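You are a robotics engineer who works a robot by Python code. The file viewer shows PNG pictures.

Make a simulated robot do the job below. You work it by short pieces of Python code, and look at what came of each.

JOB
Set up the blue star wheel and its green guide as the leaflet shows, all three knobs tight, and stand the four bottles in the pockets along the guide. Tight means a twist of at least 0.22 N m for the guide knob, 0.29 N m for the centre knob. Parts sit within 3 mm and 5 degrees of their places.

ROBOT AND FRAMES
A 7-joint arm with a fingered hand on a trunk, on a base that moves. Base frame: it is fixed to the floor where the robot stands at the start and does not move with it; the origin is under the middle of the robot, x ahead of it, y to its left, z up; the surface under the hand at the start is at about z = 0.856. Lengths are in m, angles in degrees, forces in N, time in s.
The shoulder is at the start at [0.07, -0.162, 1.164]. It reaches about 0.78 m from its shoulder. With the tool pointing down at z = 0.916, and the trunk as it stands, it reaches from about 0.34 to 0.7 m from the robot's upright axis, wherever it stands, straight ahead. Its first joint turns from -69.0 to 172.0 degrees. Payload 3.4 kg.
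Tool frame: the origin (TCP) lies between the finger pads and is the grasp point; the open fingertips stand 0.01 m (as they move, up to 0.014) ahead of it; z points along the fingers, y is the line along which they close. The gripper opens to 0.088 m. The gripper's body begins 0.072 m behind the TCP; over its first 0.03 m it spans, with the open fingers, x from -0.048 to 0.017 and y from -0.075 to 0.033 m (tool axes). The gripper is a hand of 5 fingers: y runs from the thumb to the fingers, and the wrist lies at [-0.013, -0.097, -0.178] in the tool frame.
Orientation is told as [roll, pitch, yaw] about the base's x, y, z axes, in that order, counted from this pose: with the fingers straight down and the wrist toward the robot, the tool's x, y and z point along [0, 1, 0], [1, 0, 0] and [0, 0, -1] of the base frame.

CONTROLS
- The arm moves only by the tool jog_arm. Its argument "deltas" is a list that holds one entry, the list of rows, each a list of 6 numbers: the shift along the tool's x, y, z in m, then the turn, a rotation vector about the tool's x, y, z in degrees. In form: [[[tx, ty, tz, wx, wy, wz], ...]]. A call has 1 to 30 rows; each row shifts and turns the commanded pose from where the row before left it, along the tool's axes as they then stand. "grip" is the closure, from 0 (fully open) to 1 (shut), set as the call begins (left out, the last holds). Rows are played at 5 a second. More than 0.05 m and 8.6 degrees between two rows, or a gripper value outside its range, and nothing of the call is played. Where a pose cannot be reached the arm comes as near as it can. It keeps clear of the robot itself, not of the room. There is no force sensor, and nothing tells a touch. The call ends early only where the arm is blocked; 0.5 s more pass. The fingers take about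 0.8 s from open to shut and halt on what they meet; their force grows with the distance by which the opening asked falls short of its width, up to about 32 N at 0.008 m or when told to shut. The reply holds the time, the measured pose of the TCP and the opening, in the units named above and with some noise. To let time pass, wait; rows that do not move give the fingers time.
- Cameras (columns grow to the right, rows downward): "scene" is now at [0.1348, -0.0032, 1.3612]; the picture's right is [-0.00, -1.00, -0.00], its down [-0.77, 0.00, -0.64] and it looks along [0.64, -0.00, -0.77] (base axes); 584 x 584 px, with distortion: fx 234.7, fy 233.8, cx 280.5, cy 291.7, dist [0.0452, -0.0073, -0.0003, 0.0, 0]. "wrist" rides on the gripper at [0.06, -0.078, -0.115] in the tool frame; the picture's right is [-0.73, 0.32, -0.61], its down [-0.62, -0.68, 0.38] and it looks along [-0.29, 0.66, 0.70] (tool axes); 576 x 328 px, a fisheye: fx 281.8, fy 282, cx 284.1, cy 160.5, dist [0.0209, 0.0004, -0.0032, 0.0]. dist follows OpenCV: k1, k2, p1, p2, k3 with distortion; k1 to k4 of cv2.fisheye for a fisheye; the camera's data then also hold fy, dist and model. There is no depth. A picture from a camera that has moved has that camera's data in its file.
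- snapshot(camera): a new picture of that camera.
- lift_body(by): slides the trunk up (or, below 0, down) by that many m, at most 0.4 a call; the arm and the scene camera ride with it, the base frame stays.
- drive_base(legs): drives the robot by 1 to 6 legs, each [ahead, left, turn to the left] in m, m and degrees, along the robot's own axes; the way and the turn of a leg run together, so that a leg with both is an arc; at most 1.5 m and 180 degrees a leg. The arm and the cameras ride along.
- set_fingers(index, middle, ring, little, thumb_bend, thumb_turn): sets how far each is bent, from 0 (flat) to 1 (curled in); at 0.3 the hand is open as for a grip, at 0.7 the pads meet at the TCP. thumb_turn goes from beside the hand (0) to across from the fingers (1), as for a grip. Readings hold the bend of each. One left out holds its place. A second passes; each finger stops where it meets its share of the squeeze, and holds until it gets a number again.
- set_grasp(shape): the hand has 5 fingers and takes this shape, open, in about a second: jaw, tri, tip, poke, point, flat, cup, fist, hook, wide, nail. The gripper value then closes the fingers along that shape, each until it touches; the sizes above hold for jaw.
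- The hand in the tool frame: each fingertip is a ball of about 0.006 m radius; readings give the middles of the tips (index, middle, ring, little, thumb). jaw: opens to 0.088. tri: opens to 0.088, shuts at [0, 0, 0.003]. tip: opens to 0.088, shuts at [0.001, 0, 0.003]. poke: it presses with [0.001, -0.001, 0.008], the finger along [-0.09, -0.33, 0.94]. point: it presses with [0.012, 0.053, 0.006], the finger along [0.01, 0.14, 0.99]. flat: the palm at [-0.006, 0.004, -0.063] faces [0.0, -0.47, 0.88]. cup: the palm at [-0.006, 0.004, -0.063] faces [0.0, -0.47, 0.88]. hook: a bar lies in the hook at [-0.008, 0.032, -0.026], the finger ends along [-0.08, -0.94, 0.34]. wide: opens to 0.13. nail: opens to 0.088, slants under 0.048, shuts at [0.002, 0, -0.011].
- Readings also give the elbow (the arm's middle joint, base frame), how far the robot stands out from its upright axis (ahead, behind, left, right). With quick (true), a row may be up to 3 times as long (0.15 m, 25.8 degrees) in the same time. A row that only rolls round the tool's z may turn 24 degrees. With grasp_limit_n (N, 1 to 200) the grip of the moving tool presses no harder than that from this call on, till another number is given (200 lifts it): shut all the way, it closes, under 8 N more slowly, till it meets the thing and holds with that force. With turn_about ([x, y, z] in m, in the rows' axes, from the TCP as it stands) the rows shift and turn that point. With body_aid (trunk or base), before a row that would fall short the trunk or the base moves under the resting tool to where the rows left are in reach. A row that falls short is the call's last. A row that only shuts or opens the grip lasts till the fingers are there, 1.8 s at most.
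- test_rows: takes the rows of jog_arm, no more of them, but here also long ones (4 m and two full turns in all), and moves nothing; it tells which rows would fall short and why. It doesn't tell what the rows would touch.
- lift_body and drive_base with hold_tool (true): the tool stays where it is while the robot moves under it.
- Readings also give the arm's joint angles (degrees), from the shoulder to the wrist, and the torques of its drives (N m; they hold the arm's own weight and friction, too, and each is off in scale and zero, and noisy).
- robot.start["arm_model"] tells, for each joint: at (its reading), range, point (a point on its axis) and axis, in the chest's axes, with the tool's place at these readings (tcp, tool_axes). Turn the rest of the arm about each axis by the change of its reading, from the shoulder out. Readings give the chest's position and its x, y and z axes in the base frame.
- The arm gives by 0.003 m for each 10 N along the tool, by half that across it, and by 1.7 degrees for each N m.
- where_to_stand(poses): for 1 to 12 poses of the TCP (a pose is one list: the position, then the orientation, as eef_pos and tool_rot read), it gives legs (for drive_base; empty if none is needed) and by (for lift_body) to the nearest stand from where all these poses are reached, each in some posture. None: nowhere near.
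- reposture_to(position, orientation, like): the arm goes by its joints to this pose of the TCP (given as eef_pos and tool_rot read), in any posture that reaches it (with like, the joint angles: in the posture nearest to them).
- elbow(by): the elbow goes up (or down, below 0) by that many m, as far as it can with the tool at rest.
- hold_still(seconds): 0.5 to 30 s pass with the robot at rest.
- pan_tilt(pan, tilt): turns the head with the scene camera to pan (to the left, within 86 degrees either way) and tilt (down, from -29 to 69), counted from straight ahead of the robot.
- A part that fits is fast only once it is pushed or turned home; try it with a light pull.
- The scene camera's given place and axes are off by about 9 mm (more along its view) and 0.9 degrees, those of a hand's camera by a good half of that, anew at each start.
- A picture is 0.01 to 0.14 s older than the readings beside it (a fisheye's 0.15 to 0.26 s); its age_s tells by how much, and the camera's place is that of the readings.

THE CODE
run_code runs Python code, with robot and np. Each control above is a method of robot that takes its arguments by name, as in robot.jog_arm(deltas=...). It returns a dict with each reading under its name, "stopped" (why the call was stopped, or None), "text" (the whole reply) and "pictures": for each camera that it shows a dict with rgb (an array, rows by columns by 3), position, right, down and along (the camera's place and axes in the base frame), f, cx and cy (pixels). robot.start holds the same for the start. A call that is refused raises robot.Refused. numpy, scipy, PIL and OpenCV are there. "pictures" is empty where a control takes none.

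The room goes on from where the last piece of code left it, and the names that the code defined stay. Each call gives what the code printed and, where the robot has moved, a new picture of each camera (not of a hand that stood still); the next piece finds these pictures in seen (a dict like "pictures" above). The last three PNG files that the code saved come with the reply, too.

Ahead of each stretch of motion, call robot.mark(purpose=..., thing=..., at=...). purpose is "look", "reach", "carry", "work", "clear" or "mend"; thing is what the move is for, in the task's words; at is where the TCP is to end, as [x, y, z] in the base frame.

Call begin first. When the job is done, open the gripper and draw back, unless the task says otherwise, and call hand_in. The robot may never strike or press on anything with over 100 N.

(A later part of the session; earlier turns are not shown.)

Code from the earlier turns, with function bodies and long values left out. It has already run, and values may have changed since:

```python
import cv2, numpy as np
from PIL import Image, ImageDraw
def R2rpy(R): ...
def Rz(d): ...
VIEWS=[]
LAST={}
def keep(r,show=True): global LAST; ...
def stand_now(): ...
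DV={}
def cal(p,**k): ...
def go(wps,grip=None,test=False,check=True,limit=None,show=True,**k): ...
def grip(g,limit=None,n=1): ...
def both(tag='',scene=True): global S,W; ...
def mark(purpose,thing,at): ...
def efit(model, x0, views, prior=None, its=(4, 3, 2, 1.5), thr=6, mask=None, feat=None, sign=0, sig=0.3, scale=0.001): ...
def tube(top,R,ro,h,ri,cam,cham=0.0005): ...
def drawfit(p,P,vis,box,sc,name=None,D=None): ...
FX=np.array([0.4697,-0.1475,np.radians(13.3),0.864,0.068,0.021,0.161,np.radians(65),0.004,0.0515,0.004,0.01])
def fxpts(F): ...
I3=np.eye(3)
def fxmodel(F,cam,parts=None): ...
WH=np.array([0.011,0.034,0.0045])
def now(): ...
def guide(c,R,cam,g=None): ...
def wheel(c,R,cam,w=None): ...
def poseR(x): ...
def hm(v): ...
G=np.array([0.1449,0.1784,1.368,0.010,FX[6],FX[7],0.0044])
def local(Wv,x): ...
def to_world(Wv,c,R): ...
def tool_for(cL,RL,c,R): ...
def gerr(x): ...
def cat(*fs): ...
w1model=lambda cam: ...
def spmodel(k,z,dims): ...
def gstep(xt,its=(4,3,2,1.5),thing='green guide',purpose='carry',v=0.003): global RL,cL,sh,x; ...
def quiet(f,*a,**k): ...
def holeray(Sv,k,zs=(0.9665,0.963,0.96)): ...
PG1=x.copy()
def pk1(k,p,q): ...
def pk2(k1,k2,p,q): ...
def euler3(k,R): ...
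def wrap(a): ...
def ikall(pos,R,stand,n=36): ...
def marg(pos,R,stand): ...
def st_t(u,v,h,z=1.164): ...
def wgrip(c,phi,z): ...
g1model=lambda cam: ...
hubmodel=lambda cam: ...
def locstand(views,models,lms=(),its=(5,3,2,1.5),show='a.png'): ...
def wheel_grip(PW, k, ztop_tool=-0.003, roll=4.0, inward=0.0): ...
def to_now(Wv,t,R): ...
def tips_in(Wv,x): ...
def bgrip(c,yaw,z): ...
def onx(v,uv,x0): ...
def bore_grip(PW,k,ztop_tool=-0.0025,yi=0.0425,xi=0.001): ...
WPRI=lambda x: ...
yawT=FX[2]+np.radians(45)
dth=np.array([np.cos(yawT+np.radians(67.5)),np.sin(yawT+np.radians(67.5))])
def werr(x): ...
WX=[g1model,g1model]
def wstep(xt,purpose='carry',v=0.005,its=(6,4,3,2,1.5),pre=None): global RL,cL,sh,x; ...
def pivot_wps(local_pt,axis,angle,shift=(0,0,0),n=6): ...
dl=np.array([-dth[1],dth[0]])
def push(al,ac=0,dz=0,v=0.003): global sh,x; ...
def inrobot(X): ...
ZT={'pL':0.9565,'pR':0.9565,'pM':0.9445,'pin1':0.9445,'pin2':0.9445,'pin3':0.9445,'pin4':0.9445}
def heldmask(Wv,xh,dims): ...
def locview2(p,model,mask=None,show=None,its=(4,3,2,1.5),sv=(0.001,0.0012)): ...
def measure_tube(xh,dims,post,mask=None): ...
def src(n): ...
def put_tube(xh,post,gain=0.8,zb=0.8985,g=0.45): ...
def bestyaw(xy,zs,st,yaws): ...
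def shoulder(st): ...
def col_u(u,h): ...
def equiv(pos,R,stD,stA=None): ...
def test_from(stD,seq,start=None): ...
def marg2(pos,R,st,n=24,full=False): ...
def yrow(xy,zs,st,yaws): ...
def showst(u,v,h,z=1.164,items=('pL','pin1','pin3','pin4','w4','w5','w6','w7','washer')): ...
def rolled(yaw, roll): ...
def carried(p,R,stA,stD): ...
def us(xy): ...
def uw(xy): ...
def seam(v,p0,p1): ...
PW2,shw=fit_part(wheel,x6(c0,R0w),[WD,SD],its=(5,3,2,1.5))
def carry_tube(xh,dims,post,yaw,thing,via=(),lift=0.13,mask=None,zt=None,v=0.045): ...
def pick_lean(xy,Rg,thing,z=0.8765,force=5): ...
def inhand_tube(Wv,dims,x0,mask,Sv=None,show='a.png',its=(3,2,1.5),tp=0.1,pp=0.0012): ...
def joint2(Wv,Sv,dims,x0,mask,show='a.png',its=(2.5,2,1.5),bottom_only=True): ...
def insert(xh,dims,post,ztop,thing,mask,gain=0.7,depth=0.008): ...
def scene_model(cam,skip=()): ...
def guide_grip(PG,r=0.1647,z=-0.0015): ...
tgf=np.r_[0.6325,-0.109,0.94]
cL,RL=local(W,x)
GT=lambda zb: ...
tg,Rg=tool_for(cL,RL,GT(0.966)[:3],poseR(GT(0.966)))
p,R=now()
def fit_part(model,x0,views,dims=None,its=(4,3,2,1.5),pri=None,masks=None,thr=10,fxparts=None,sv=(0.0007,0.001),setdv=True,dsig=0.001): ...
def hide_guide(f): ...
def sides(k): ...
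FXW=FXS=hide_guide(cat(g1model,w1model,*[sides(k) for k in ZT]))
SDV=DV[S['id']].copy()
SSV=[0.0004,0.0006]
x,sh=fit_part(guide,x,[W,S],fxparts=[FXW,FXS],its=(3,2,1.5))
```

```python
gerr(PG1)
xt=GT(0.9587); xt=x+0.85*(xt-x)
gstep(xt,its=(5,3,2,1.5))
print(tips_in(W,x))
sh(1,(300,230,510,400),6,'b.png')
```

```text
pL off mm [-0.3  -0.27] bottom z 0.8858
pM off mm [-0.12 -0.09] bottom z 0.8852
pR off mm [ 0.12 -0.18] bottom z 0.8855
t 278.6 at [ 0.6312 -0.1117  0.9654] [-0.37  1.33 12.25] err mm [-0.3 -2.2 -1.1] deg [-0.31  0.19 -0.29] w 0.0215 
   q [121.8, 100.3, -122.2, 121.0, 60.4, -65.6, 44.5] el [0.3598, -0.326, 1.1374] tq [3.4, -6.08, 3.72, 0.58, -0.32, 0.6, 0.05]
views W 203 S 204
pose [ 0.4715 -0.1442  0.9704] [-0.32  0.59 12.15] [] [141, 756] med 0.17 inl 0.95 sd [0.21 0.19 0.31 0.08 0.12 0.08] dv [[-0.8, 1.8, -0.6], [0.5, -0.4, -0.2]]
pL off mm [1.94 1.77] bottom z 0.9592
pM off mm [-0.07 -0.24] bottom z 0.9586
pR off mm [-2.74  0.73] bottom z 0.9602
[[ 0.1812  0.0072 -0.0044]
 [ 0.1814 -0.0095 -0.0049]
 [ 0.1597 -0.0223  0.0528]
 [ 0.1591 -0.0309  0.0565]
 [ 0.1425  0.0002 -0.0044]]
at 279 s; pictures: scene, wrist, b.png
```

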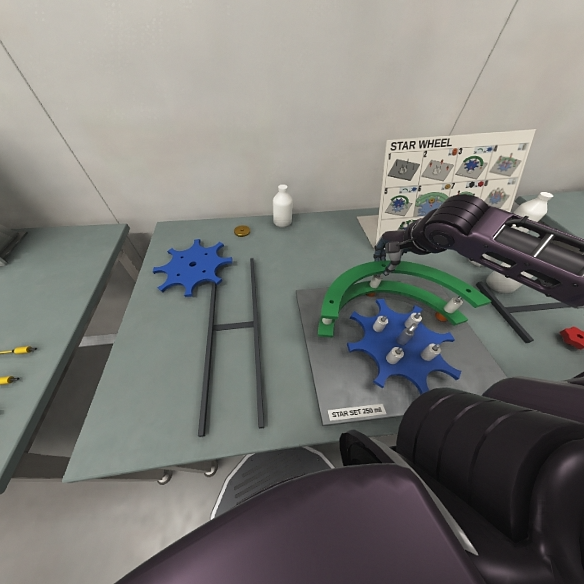

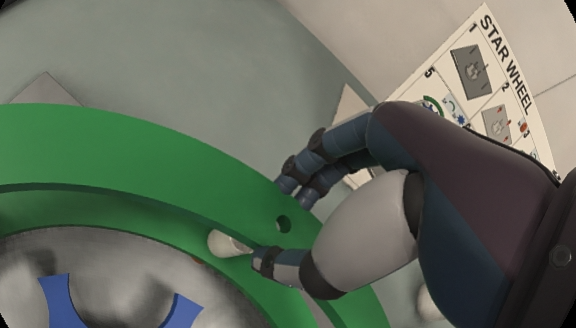

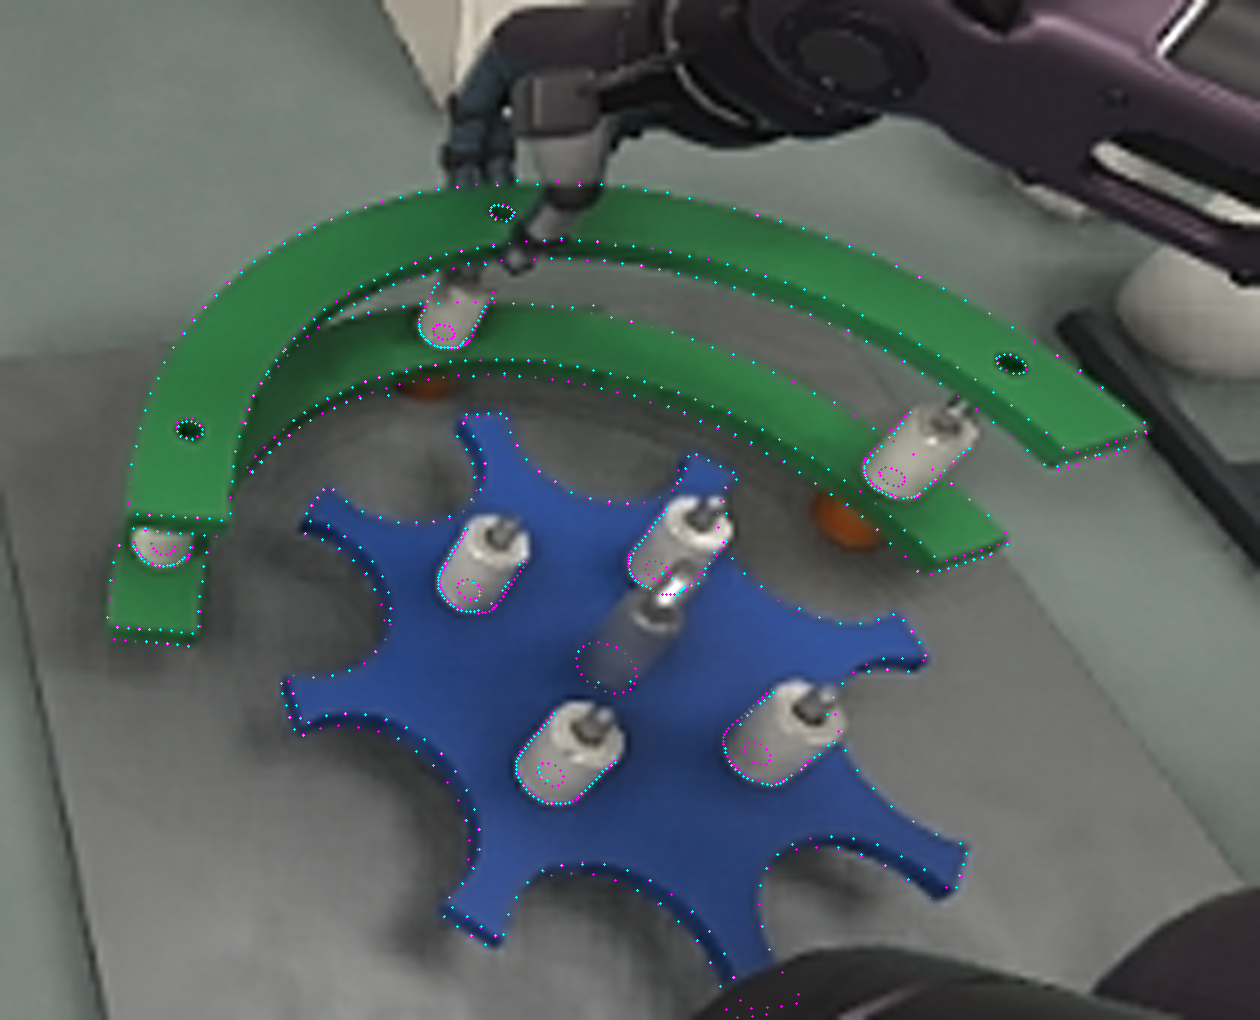

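```python
def gmove(steps,purpose='carry',its=(5,3,2,1.5),v=0.002):
    # steps: list of (dx,dy,dz,dyaw) accumulated, turning about the TCP
    global x,sh,cL,RL
    cL,RL=local(W,x); p,R=now(); wps=[]
    for s in steps:
        p=p+np.array(s[:3]); R=Rz(s[3])@R; wps.append((p,R))
    mark(purpose,'green guide',p); go(wps,v=v,vend=v,w=0.6,blend=0.001); quiet(both,'g_step')
    x,sh=fit_part(guide,to_world(W,cL,RL),[W,S],fxparts=[FXW,FXS],its=its); gerr(x)
gmove([(0.0002,0,0,1.05),(0,0,-0.0045,0)])
print(tips_in(W,x)); sh(1,(300,230,510,400),6,'b.png')
```

```text
t 280.3 at [ 0.6314 -0.1101  0.9618] [-0.24  1.08 13.29] err mm [-0.   1.7  0.9] deg [ 0.19 -0.22 -0.02] w 0.0215 
   q [121.4, 100.4, -122.5, 120.8, 60.4, -64.2, 43.6] el [0.3572, -0.3253, 1.1389] tq [3.41, -6.9, 3.6, 0.83, -0.4, 0.52, 0.12]
pose [ 0.4724 -0.1464  0.9662] [-0.23  0.46 13.04] [] [144, 746] med 0.16 inl 0.94 sd [0.17 0.15 0.31 0.08 0.12 0.07] dv [[1.2, 0.4, 0.6], [0.5, -0.7, -1.0]]
pL off mm [0.48 0.2 ] bottom z 0.9553
pM off mm [0.37 0.09] bottom z 0.9548
pR off mm [0.22 0.14] bottom z 0.9559
[[ 0.181   0.0076 -0.0046]
 [ 0.1814 -0.0091 -0.0052]
 [ 0.1606 -0.0222  0.0527]
 [ 0.1602 -0.0309  0.0565]
 [ 0.1424  0.0003 -0.0041]]
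at 280 s; pictures: scene, wrist, b.png
```

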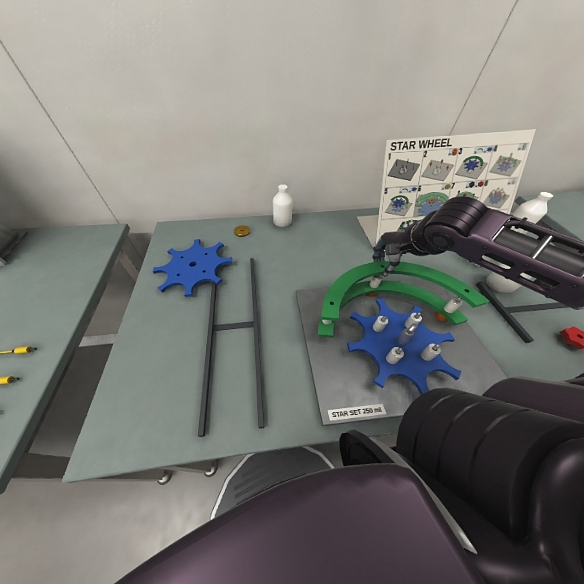

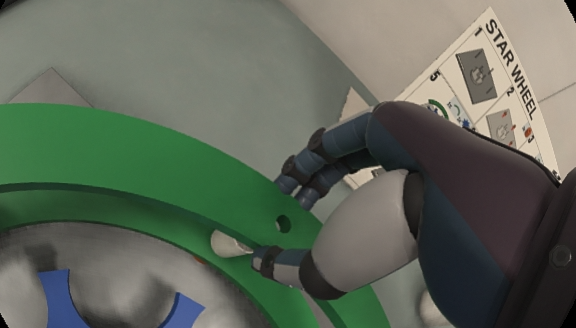

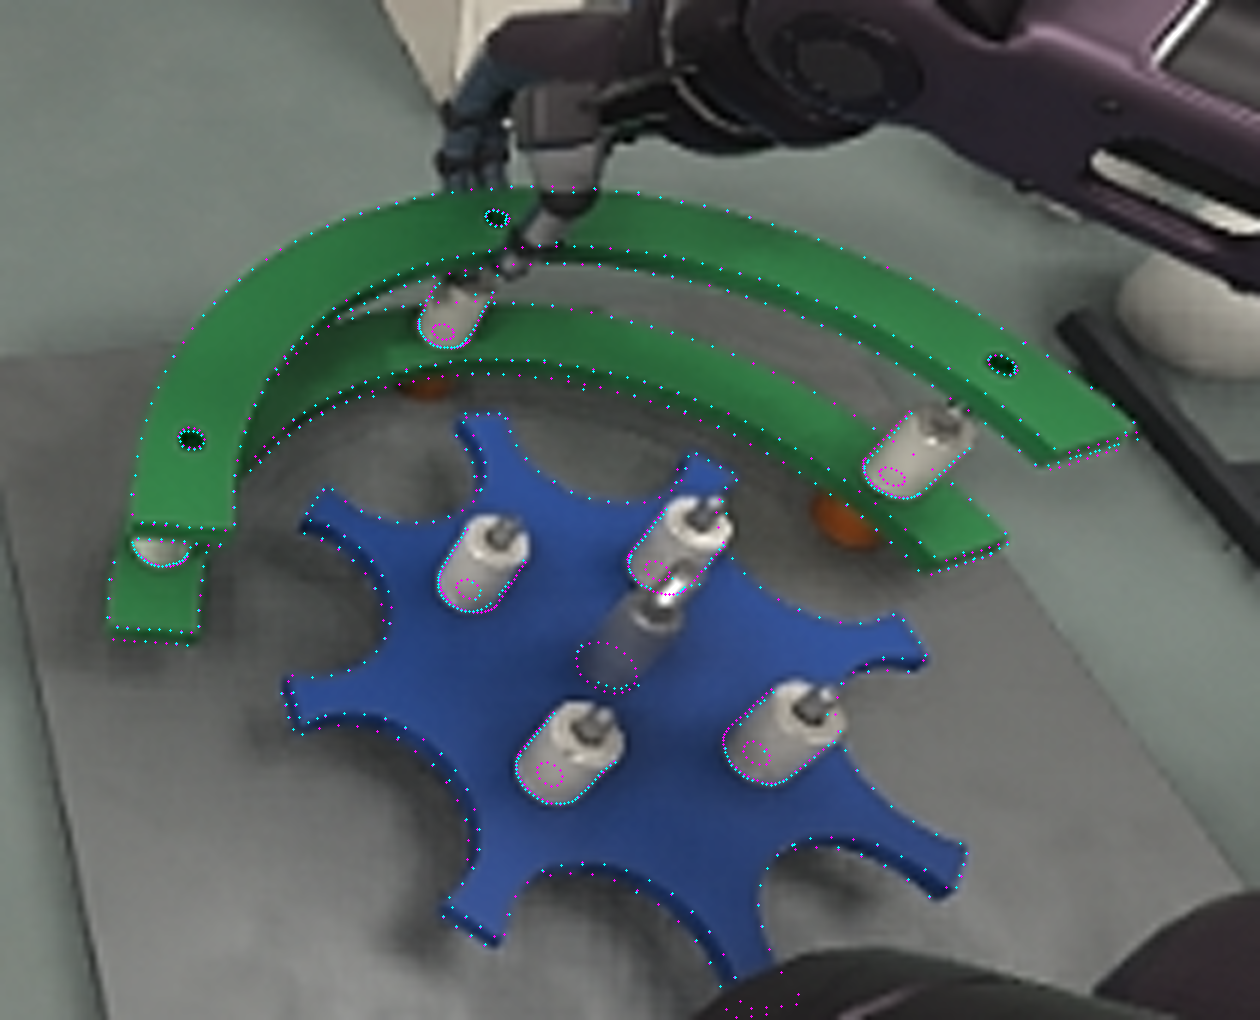

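```python
gmove([(-0.0003,-0.0001,-0.008,0)],its=(7,5,3,2,1.5))
print(tips_in(W,x)); sh(1,(300,230,510,400),6,'b.png')
```

```text
t 282.0 at [ 0.6316 -0.1094  0.9536] [-0.3   1.16 13.21] err mm [ 0.5  0.8 -0.2] deg [-0.08  0.07 -0.07] w 0.0213 
   q [120.4, 100.3, -123.5, 120.8, 59.1, -62.7, 44.6] el [0.3572, -0.3253, 1.1389] tq [3.41, -6.64, 3.55, 0.88, -0.48, 0.6, 0.14]
pose [ 0.472  -0.1474  0.9581] [-0.23  0.16 13.46] [] [130, 707] med 0.18 inl 0.92 sd [0.24 0.18 0.35 0.08 0.14 0.08] dv [[-1.0, 0.1, 0.3], [0.4, -0.5, -0.4]]
pL off mm [-1.06 -0.56] bottom z 0.9473
pM off mm [-0.29  0.24] bottom z 0.9475
pR off mm [ 0.77 -0.12] bottom z 0.9483
[[ 0.1813  0.0078 -0.0047]
 [ 0.1815 -0.009  -0.0052]
 [ 0.1604 -0.0218  0.0526]
 [ 0.1598 -0.0305  0.0564]
 [ 0.1424 -0.0002 -0.0048]]
at 282 s; pictures: scene, wrist, b.png
```

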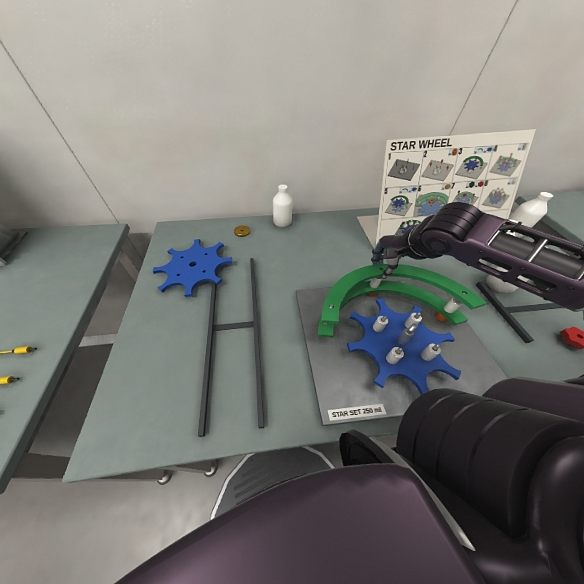

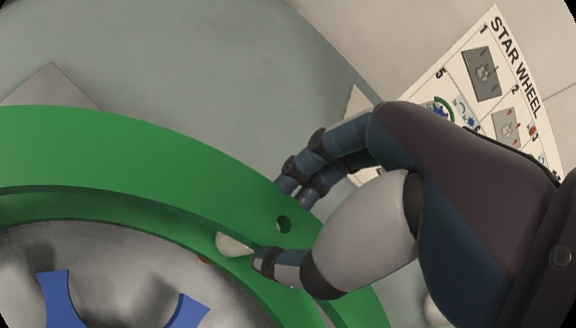

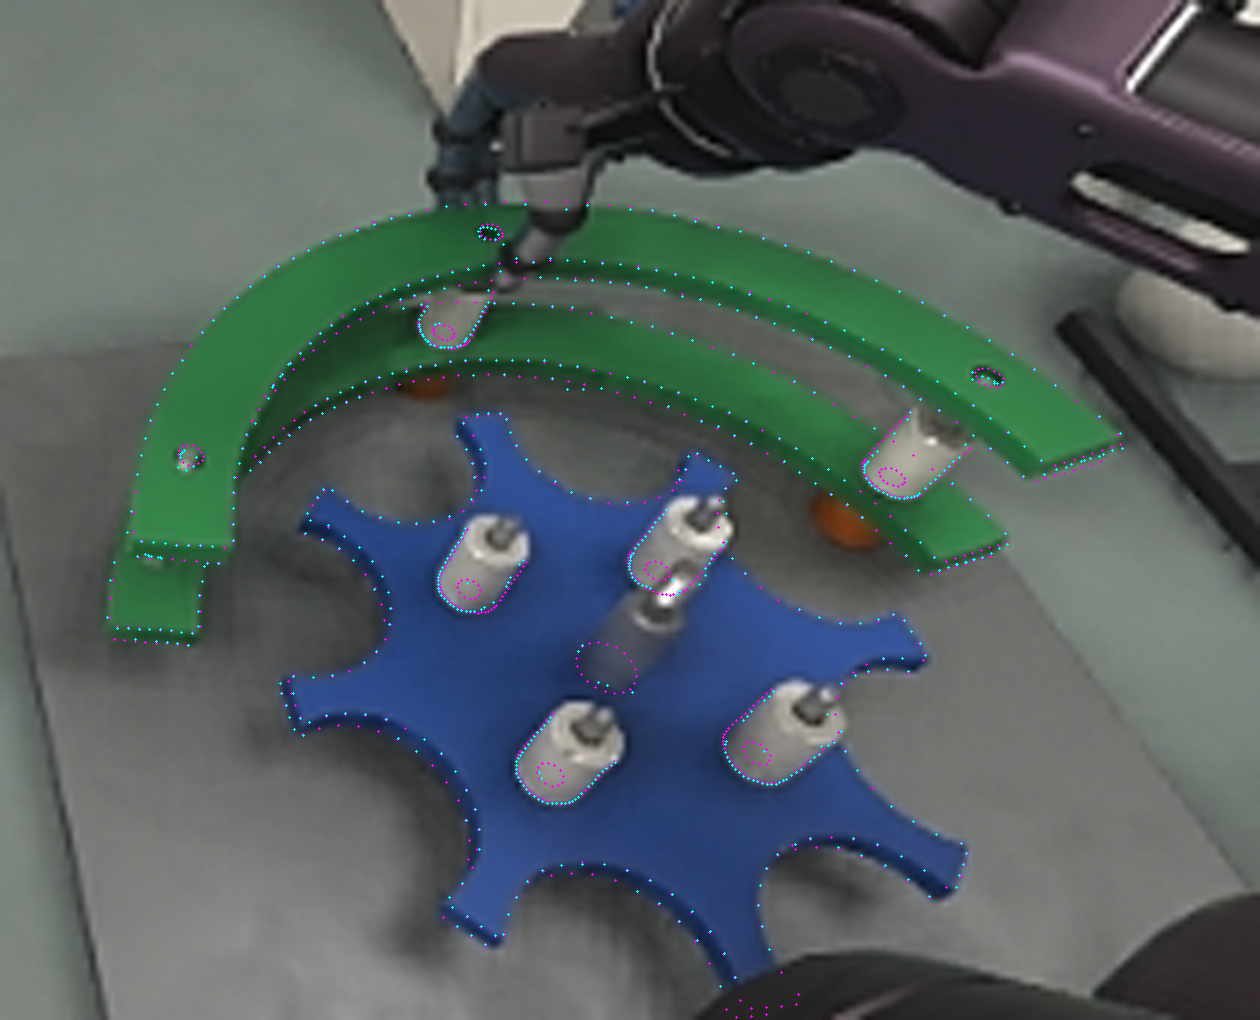

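```python
gmove([(0.0,0,-0.0168,-0.2)],its=(7,5,3,2,1.5),v=0.004)
print(tips_in(W,x)); sh(1,(300,230,510,400),6,'b.png')
```

```text
t 283.5 at [ 0.6311 -0.1102  0.9379] [-0.25  1.13 13.23] err mm [-0.5 -0.8  1.1] deg [ 0.05 -0.02  0.22] w 0.0213 
   q [118.7, 99.9, -125.5, 120.2, 56.9, -59.5, 46.3] el [0.3603, -0.325, 1.1414] tq [2.76, -6.39, 2.81, 0.71, -0.35, 0.47, 0.11]
pose [ 0.4729 -0.1467  0.9419] [ 0.16  0.09 13.36] [] [116, 638] med 0.19 inl 0.92 sd [0.18 0.19 0.35 0.09 0.15 0.09] dv [[1.7, 0.7, 1.5], [0.3, -0.4, -0.4]]
pL off mm [0.11 0.07] bottom z 0.9323
pM off mm [0.68 0.66] bottom z 0.9318
pR off mm [1.45 0.39] bottom z 0.9314
[[ 0.1812  0.0073 -0.0048]
 [ 0.1814 -0.0094 -0.0053]
 [ 0.161  -0.0222  0.0529]
 [ 0.1606 -0.0308  0.0566]
 [ 0.1423 -0.0007 -0.0043]]
at 284 s; pictures: scene, wrist, b.png
```

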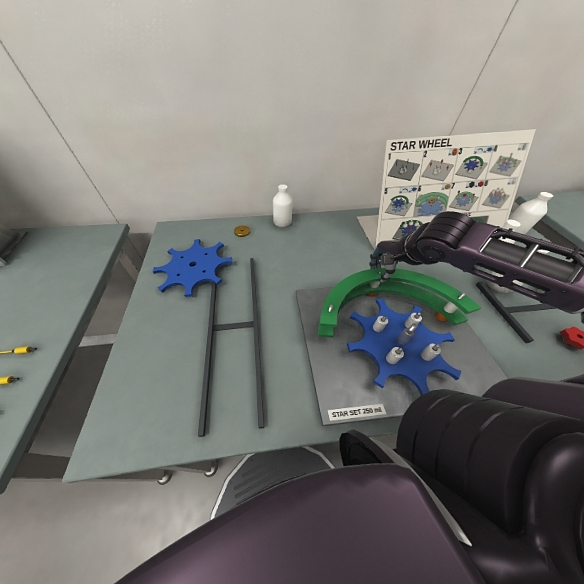

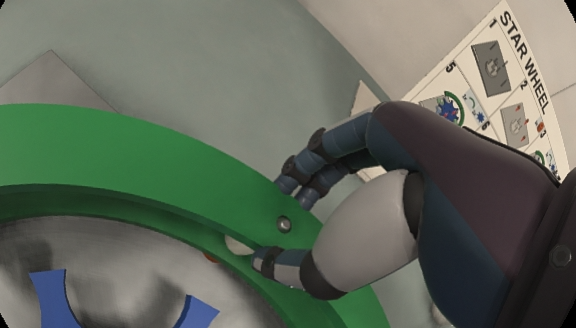

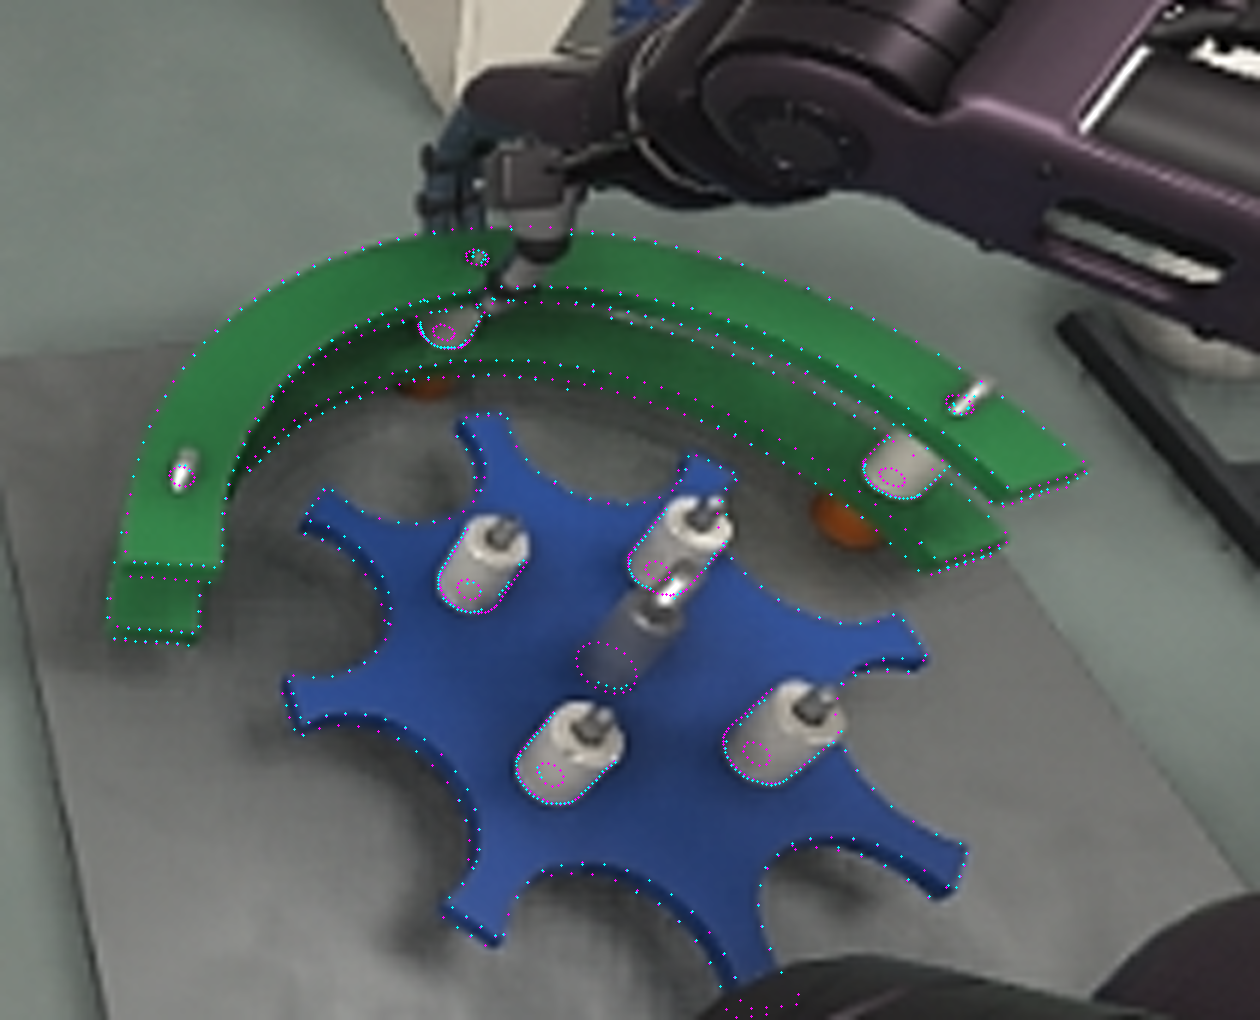

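```python
p,R=now(); tg=p+[0,0,-0.0018]; mark('work','green guide',tg); go([(tg,R)],v=0.002,vend=0.002,show=False)
mark('clear','green guide',tg); grip(0.35); both('g2_rel')
x,sh=fit_part(guide,x,[W,S],fxparts=[FXW,FXS]); gerr(x); PG2=x.copy()
g2model=lambda cam:guide(PG2[:3],poseR(PG2),cam)
st=stand_now(); print(PW2, np.degrees(PW2[5]))
for k in range(8):
    t,R=bore_grip(PW2,k); print(k,t,R2rpy(R).round(1),[marg2(t+[0,0,z],R,st) for z in (0,0.05,0.12)])
PT=np.r_[FX[:2],0.955,0,0,FX[2]+np.pi/4]
for k in range(8):
    t,R=bore_grip(PT,k); print('place',k,t,R2rpy(R).round(1),[marg2(t+[0,0,z],R,st) for z in (-0.015,0.04)])
```

```text
grip 0.35 w 0.0569 tips [[0.0076, 0.0335, 0.0027], [-0.0072, 0.034, 0.0025], [-0.0211, -0.0065, -0.0478], [-0.0317, -0.0061, -0.0534], [0.0001, -0.0368, 0.0026]] bend [0.44, 0.44, 0.95, 0.97, 0.44, 0.99] None
views W 211 S 212
pose [ 0.4742 -0.1478  0.9387] [-0.26 -0.11 13.07] [] [73, 613] med 0.18 inl 0.91 sd [0.69 0.28 0.97 0.17 0.19 0.13] dv [[-13.2, 1.6, -4.6], [0.3, -0.4, -0.7]]
pL off mm [ 2.25 -1.22] bottom z 0.9280
pM off mm [ 2.21 -1.25] bottom z 0.9288
pR off mm [ 2.17 -1.23] bottom z 0.9294
[ 0.6728  0.4032  0.871  -0.078  -0.0167 -2.1236] -121.67364629864585
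0 [0.6787 0.445  0.8653] [  1.7  -4.3 -99.2] [-1, -1, -1]
1 [0.6472 0.4368 0.8654] [ -1.8  -4.2 -54.1] [-1, -1, -1]
2 [0.6308 0.4088 0.8673] [-4.3 -1.7 -9.1] [-1, 4, 4]
3 [0.639  0.3774 0.8699] [-4.2  1.8 35.8] [30, 28, 26]
4 [0.667  0.361  0.8717] [-1.7  4.3 80.8] [32, 34, 30]
5 [0.6985 0.3693 0.8716] [  1.8   4.2 125.9] [-1, -1, -1]
6 [0.715  0.3973 0.8696] [  4.3   1.7 170.9] [-1, -1, -1]
7 [0.7067 0.4286 0.8671] [   4.2   -1.8 -144.2] [-1, -1, -1]
place 0 [ 0.466  -0.1887  0.9525] [ 0.   0.  80.6] [22, 18]
place 1 [ 0.4976 -0.1806  0.9525] [  0.    0.  125.6] [11, 5]
place 2 [ 0.5141 -0.1526  0.9525] [  0.    0.  170.6] [-1, -1]
place 3 [ 0.506  -0.1211  0.9525] [   0.     0.  -144.4] [-1, -1]
place 4 [ 0.478  -0.1045  0.9525] [  0.    0.  -99.4] [-1, -1]
place 5 [ 0.4465 -0.1127  0.9525] [  0.    0.  -54.4] [-1, -1]
place 6 [ 0.4299 -0.1407  0.9525] [ 0.   0.  -9.4] [-1, -1]
place 7 [ 0.438  -0.1722  0.9525] [ 0.   0.  35.6] [2, 0]
at 286 s; pictures: scene, wrist
```

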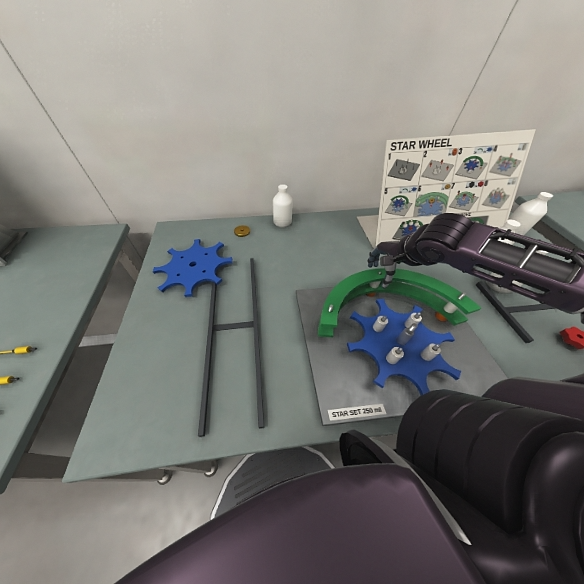

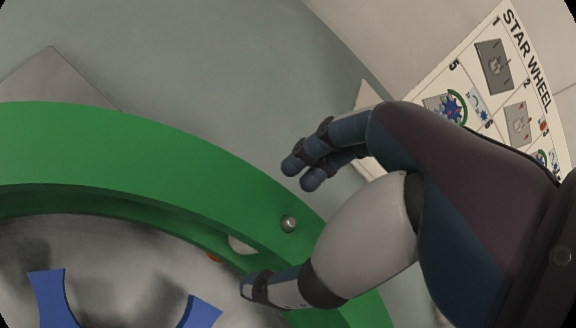

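```python
DV[W['id']]=np.zeros(6); x=GT(0.9305)
x,sh=fit_part(guide,x,[W,S],fxparts=[FXW,FXS],its=(3,2,1.5),pri=lambda x_:np.r_[(x_[:2]-PG1[:2])/0.0005]); gerr(x); PG2=x.copy()
ids=(93,95,97,99,101,109,111,113,115,117,119)
ims=[VIEWS[i]['rgb'] for i in ids]+[VIEWS[119]['rgb']*0]
Image.fromarray(np.vstack([np.hstack(ims[0:3]),np.hstack(ims[3:6]),np.hstack(ims[6:9]),np.hstack(ims[9:12])])).save('a.png')
for i in (91,93,95,97,99,101,103,105,107,109,111,113,115,117,119):
    r=VIEWS[i]['r']; print(i,VIEWS[i]['tag'],r['time_s'],r['eef_pos'],r['tool_rot'],r['shape'],r['grip_width'],r['fingertips'][0],r['fingertips'][4],r['bend'])
print(dth,dl,yawT,WX)
```

```text
pose [ 0.4723 -0.1473  0.9409] [ 0.05 -0.01 13.39] [] [106, 609] med 0.16 inl 0.93 sd [0.15 0.16 0.32 0.08 0.14 0.08] dv [[1.5, 0.8, -0.2], [0.3, -0.4, -0.7]]
pL off mm [-0.56 -0.48] bottom z 0.9311
pM off mm [0.07 0.16] bottom z 0.9310
pR off mm [ 0.91 -0.13] bottom z 0.9308
91 w1_lift 101.6 [0.7544, 0.0124, 0.8772] [4.0, -0.3, -4.1] fingers 0.0291 [0.0059, 0.0288, 0.004] [-0.0122, -0.0105, 0.0019] [0.49, 0.21, 0.5, 0.1, 0.71, 1.0]
93 hover_w1b 106.0 [0.7239, 0.0567, 0.8881] [0.0, -0.1, 36.2] tip 0.0765 [0.0003, 0.0427, 0.0039] [0.0001, -0.0443, 0.0031] [0.36, 0.93, 0.95, 0.96, 0.35, 0.99]
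95 at_w1b 107.2 [0.7248, 0.0567, 0.861] [0.0, -0.1, 36.3] tip 0.0765 [0.0003, 0.0427, 0.0039] [0.0001, -0.0443, 0.0031] [0.36, 0.93, 0.95, 0.96, 0.35, 0.99]
97 w1_grip2 109.0 [0.725, 0.0565, 0.8594] [0.0, -0.2, 36.3] tip 0.0745 [-0.0003, 0.0349, 0.005] [-0.0002, -0.0352, 0.004] [0.42, 0.98, 0.99, 1.0, 0.37, 1.0]
99 w1_lift2 110.4 [0.724, 0.0561, 0.8779] [0.0, 0.0, 36.2] tip 0.0729 [0.0, 0.0339, 0.0048] [-0.0012, -0.0339, 0.0043] [0.42, 1.0, 1.0, 1.0, 0.37, 1.0]
101 w1_hover 115.9 [0.5013, -0.1839, 0.9857] [2.0, -0.5, 125.3] tip 0.0732 [-0.0012, 0.0348, 0.0052] [0.0002, -0.0353, 0.0043] [0.43, 1.0, 1.0, 1.0, 0.37, 1.0]
103 w_step 117.6 [0.4999, -0.1841, 0.961] [3.0, -1.9, 125.7] tip 0.0732 [0.0007, 0.0333, 0.0047] [-0.0008, -0.0336, 0.004] [0.43, 1.0, 1.0, 1.0, 0.37, 1.0]
105 w_step 118.9 [0.4992, -0.1852, 0.958] [2.3, -2.0, 123.9] tip 0.0732 [0.0007, 0.0333, 0.0047] [-0.0008, -0.0336, 0.004] [0.43, 1.0, 1.0, 1.0, 0.37, 1.0]
107 w_step 119.8 [0.4991, -0.1827, 0.9526] [2.3, -2.0, 123.9] tip 0.0732 [0.0007, 0.0333, 0.0047] [0.001, -0.0354, 0.0034] [0.43, 1.0, 1.0, 1.0, 0.37, 0.99]
109 w1_on_pins 121.8 [0.4979, -0.1836, 0.9814] [2.3, -2.0, 123.9] tip 0.0732 [0.0007, 0.0333, 0.0047] [0.001, -0.0354, 0.0034] [0.43, 1.0, 1.0, 1.0, 0.37, 0.99]
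111 w_step 123.3 [0.5019, -0.1832, 0.9522] [1.8, -1.7, 125.2] tip 0.0732 [0.0007, 0.0333, 0.0047] [0.001, -0.0354, 0.0034] [0.43, 1.0, 1.0, 1.0, 0.37, 0.99]
113 w1_open 124.6 [0.5016, -0.1833, 0.953] [2.1, -1.4, 125.1] fingers 0.067 [0.0013, 0.0389, 0.0048] [-0.0022, -0.0426, 0.0032] [0.38, 1.0, 1.0, 1.0, 0.34, 1.0]
115 w1_pitched 126.9 [0.5012, -0.1885, 0.9683] [2.3, -21.6, 125.2] fingers 0.0751 [0.0048, 0.0386, 0.0038] [-0.0038, -0.0508, 0.0011] [0.4, 1.0, 1.0, 1.0, 0.3, 1.0]
117 push 128.5 [0.4915, -0.1782, 0.9696] [2.2, -21.6, 125.0] fingers 0.0754 [0.0048, 0.0386, 0.0038] [-0.0031, -0.0512, 0.0004] [0.4, 1.0, 1.0, 1.0, 0.33, 1.0]
119 push 130.0 [0.4893, -0.1744, 0.9703] [2.1, -21.6, 125.2] fingers 0.0751 [0.0048, 0.0386, 0.0038] [-0.0041, -0.0508, 0.0015] [0.4, 1.0, 1.0, 1.0, 0.2, 1.0]
[-0.582   0.8132] [-0.8132 -0.582 ] 1.0138583084438444 [<function <lambda> at 0x7fd9d3d9eb60>, <function <lambda> at 0x7fd9d3d9eb60>]
at 286 s; pictures: a.png
```

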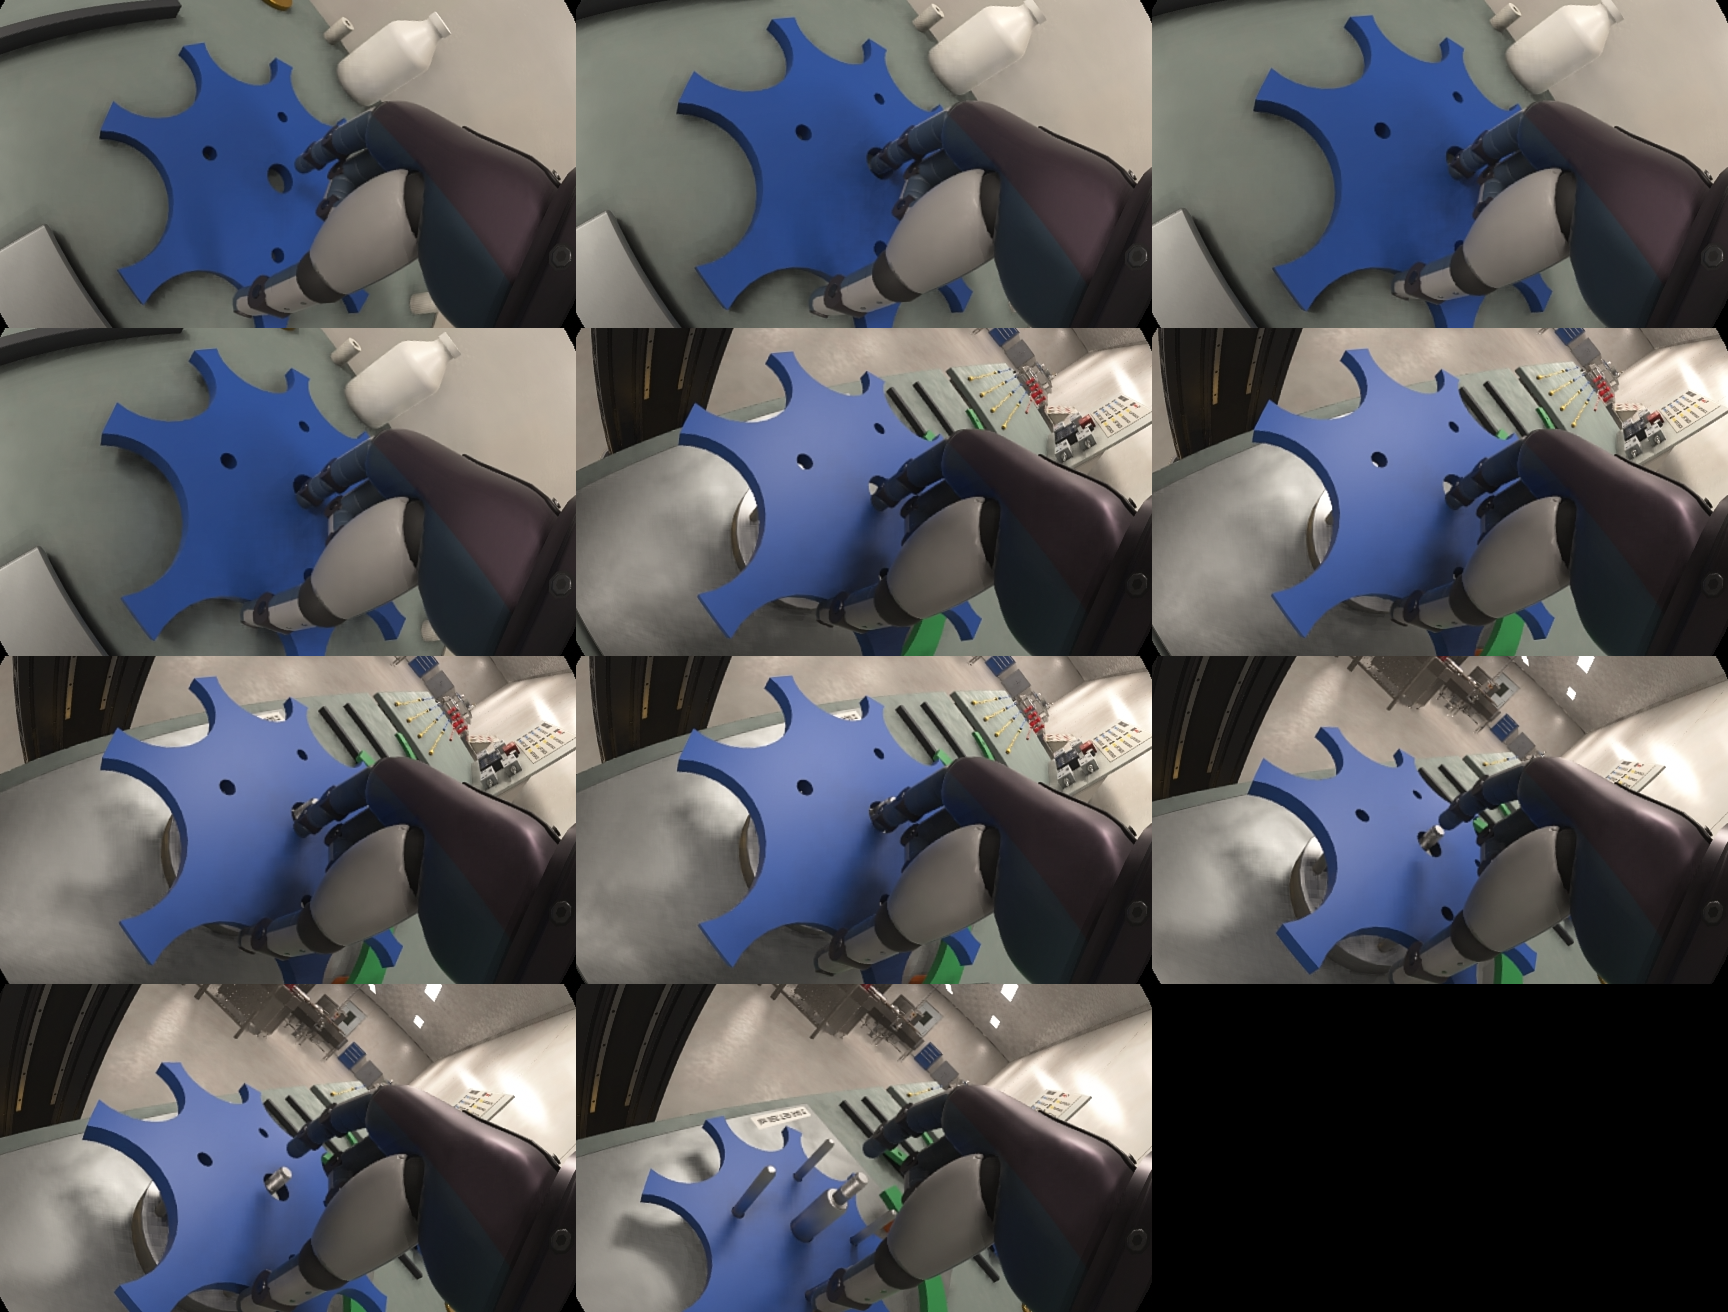

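```python
t,Rg=bore_grip(PW2,4); p,R=now(); hv=t+[0,0,0.05]
wps=[(np.r_[p[:2],0.99],R),(np.r_[0.66,0.15,0.99],(0,0,50)),(t+[0,0,0.08],Rg),(hv,Rg)]
go(wps+[(t,Rg)],test=True,v=0.045)
mark('reach','blue star wheel',t); go(wps,v=0.045)
keep(robot.set_grasp(shape='tip'),False); both('hover_w2')
x,sh=fit_part(wheel,PW2,[W,S],its=(6,4,3,2,1.5),pri=lambda x:np.r_[(x[:3]-PW2[:3])/0.0015,(x[3:6]-PW2[3:6])/0.005])
sh(0,(0,0,576,328),2,'a.png'); print(tips_in(W,x),LAST['fingertips'])
```

```text
16 rows: every row is in reach
t 289.6 at [0.6677 0.3612 0.9221] [-1.56  4.2  80.91] err mm [0.7 0.2 0.5] deg [0.08 0.1  0.14] w 0.0567 
   q [88.4, 12.4, -102.9, 43.4, 111.6, -49.0, -27.1] el [0.5078, 0.0699, 1.1503] tq [14.77, 0.02, 2.08, -0.47, 0.28, 0.49, 0.02]
views W 213 S 214
pose [0.6727 0.4019 0.8712] [  -4.46   -1.06 -121.75] [] [131, 219] med 0.10 inl 0.98 sd [0.71 0.56 0.54 0.08 0.08 0.1 ] dv [[-0.9, 0.3, -0.1], [0.7, -0.7, -1.0]]
[[-0.0047 -0.0023  0.045 ]
 [ 0.0407  0.0272  0.0851]
 [ 0.0379  0.0406  0.0949]
 [ 0.0342  0.0497  0.099 ]
 [ 0.0861  0.0382  0.0457]] [[0.0016, 0.0494, 0.0022], [-0.0077, -0.0039, -0.038], [-0.0211, -0.0065, -0.0478], [-0.0309, -0.0066, -0.052], [-0.0005, -0.05, 0.0014]]
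at 291 s; pictures: scene, wrist, a.png
```

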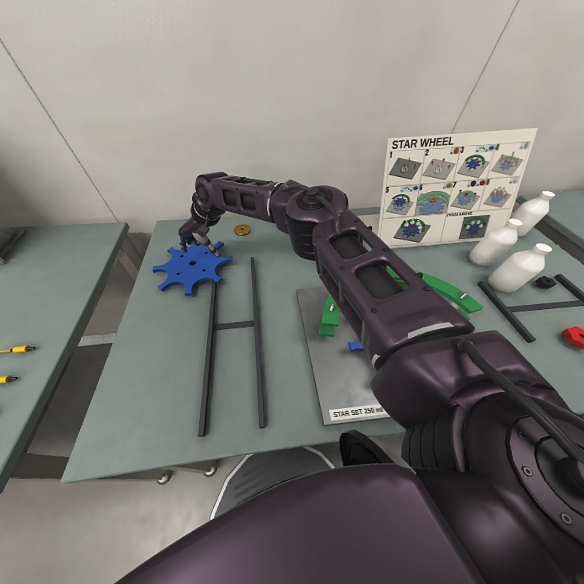

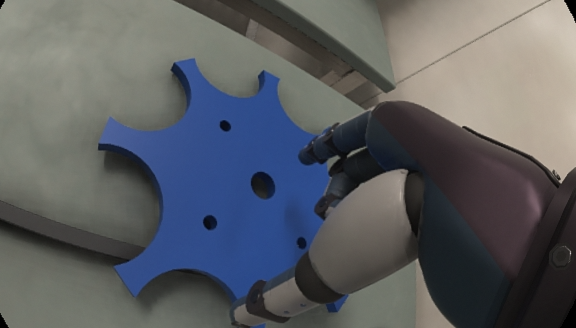

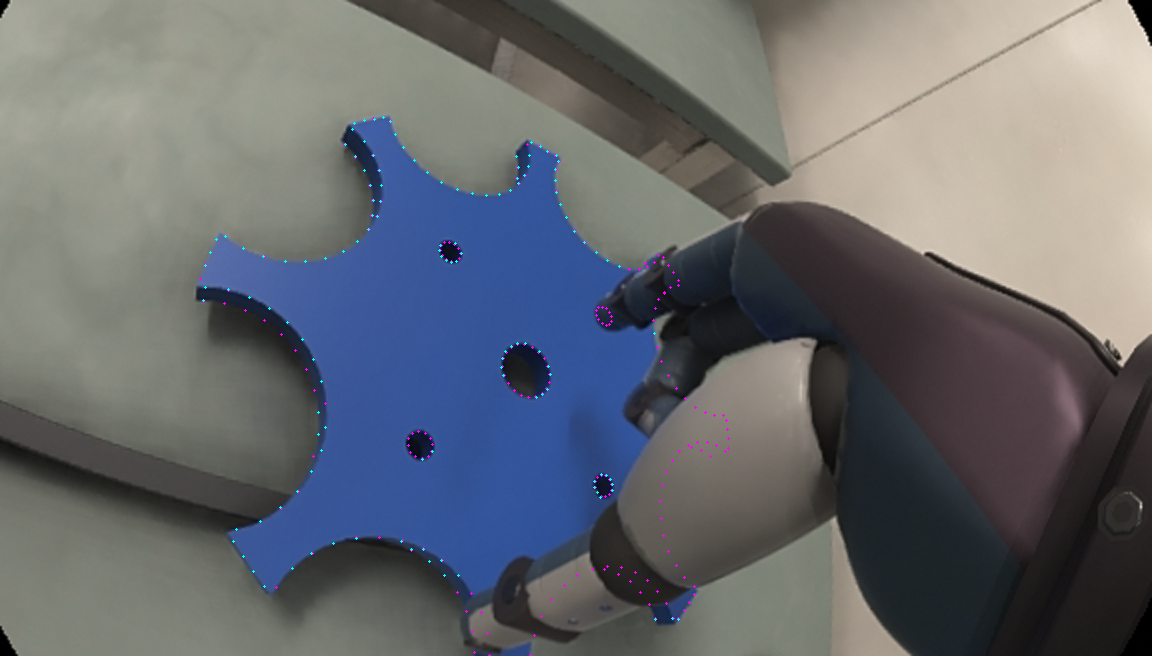

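```python
PW2=x.copy(); t,Rg=to_now(W,*bore_grip(x,4)); up=poseR(x)[:,2]
mark('reach','blue star wheel',t); go([(t+up*0.035,Rg),(t+up*0.016,Rg)],grip=0.16,v=0.012,blend=0.005); both('near_w2')
WP=lambda x:np.r_[(x[:3]-PW2[:3])/0.001,(x[3:6]-PW2[3:6])/0.003]
x,sh=fit_part(wheel,PW2,[W,S],its=(4,3,2,1.5),pri=WP)
sh(0,(0,0,576,328),2,'a.png'); tp=tips_in(W,x); print(tp[[0,4]],np.hypot(tp[4,0],tp[4,1]),np.degrees(np.arctan2(tp[4,1],tp[4,0])),LAST['fingertips'])
```

```text
t 292.1 at [0.6669 0.361  0.8886] [-1.81  4.09 80.42] err mm [-0.6  0.4  0.7] deg [ 0.12 -0.07 -0.19] w 0.0762 
   q [84.5, 11.6, -102.3, 41.5, 110.1, -46.2, -28.3] el [0.5062, 0.0758, 1.1275] tq [14.66, 0.26, 1.94, -0.03, 0.07, 0.6, 0.12]
views W 215 S 216
pose [0.6724 0.4019 0.8712] [  -4.53   -0.98 -121.75] [] [113, 202] med 0.10 inl 0.97 sd [0.51 0.46 0.5  0.07 0.07 0.07] dv [[-0.3, -0.2, 0.2], [0.6, -0.6, -1.1]]
[[-0.0014  0.0011  0.0111]
 [ 0.0796  0.0339  0.0117]] 0.08650405241427221 23.105039088623112 [[0.0, 0.0435, 0.0036], [-0.0072, -0.0025, -0.0394], [-0.0211, -0.0065, -0.0478], [-0.0309, -0.0066, -0.052], [0.0003, -0.0439, 0.0027]]
at 292 s; pictures: scene, wrist, a.png
```

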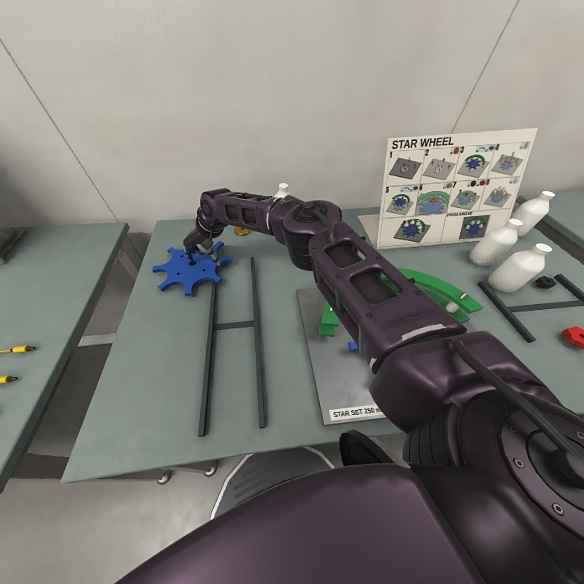

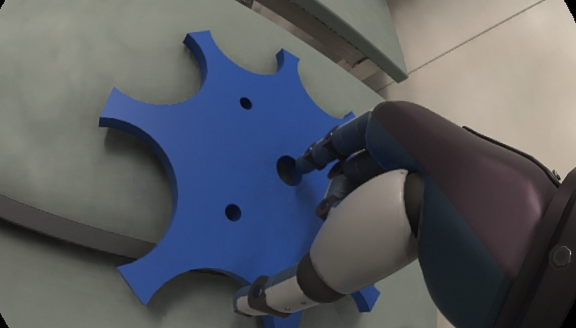

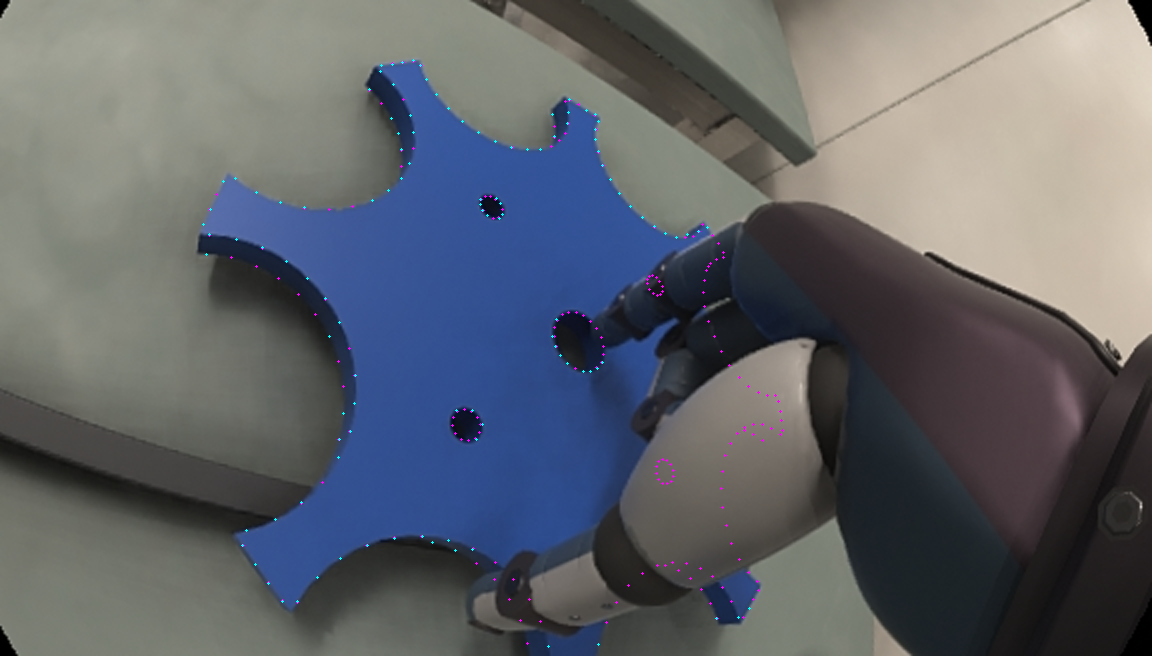

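```python
Rw=poseR(x); p,R=now(); dxy=Rw@np.array([0.0012,-0.0009,0]); tg=p+dxy-up*0.0168
mark('reach','blue star wheel',tg); go([(p+dxy-up*0.003,R),(tg,R)],v=0.005,vend=0.003,blend=0.002); both('at_w2')
x,sh=fit_part(wheel,PW2,[W,S],its=(4,3,2,1.5),pri=WP)
sh(0,(0,0,576,328),2,'a.png'); tp=tips_in(W,x); print(tp[[0,4]],LAST['fingertips'])
```

```text
t 293.4 at [0.6664 0.3582 0.8708] [-1.89  4.08 80.46] err mm [ 0.6 -0.9 -1.1] deg [-0.01 -0.08  0.05] w 0.0762 
   q [82.5, 11.4, -101.9, 40.6, 109.5, -45.0, -29.4] el [0.503, 0.0738, 1.1197] tq [14.5, -0.56, 2.14, -0.72, 0.15, 0.57, 0.07]
views W 217 S 218
pose [0.6728 0.4019 0.8707] [  -4.51   -1.09 -121.77] [] [101, 200] med 0.10 inl 0.97 sd [0.6  0.56 0.74 0.07 0.07 0.08] dv [[-0.6, 0.5, 1.2], [0.6, -0.8, -1.1]]
[[ 0.0001  0.0001 -0.0054]
 [ 0.081   0.0331 -0.0048]] [[0.0, 0.0435, 0.0036], [-0.0072, -0.0025, -0.0394], [-0.0211, -0.0065, -0.0478], [-0.0309, -0.0066, -0.052], [0.0003, -0.0439, 0.0027]]
at 293 s; pictures: scene, wrist, a.png
```

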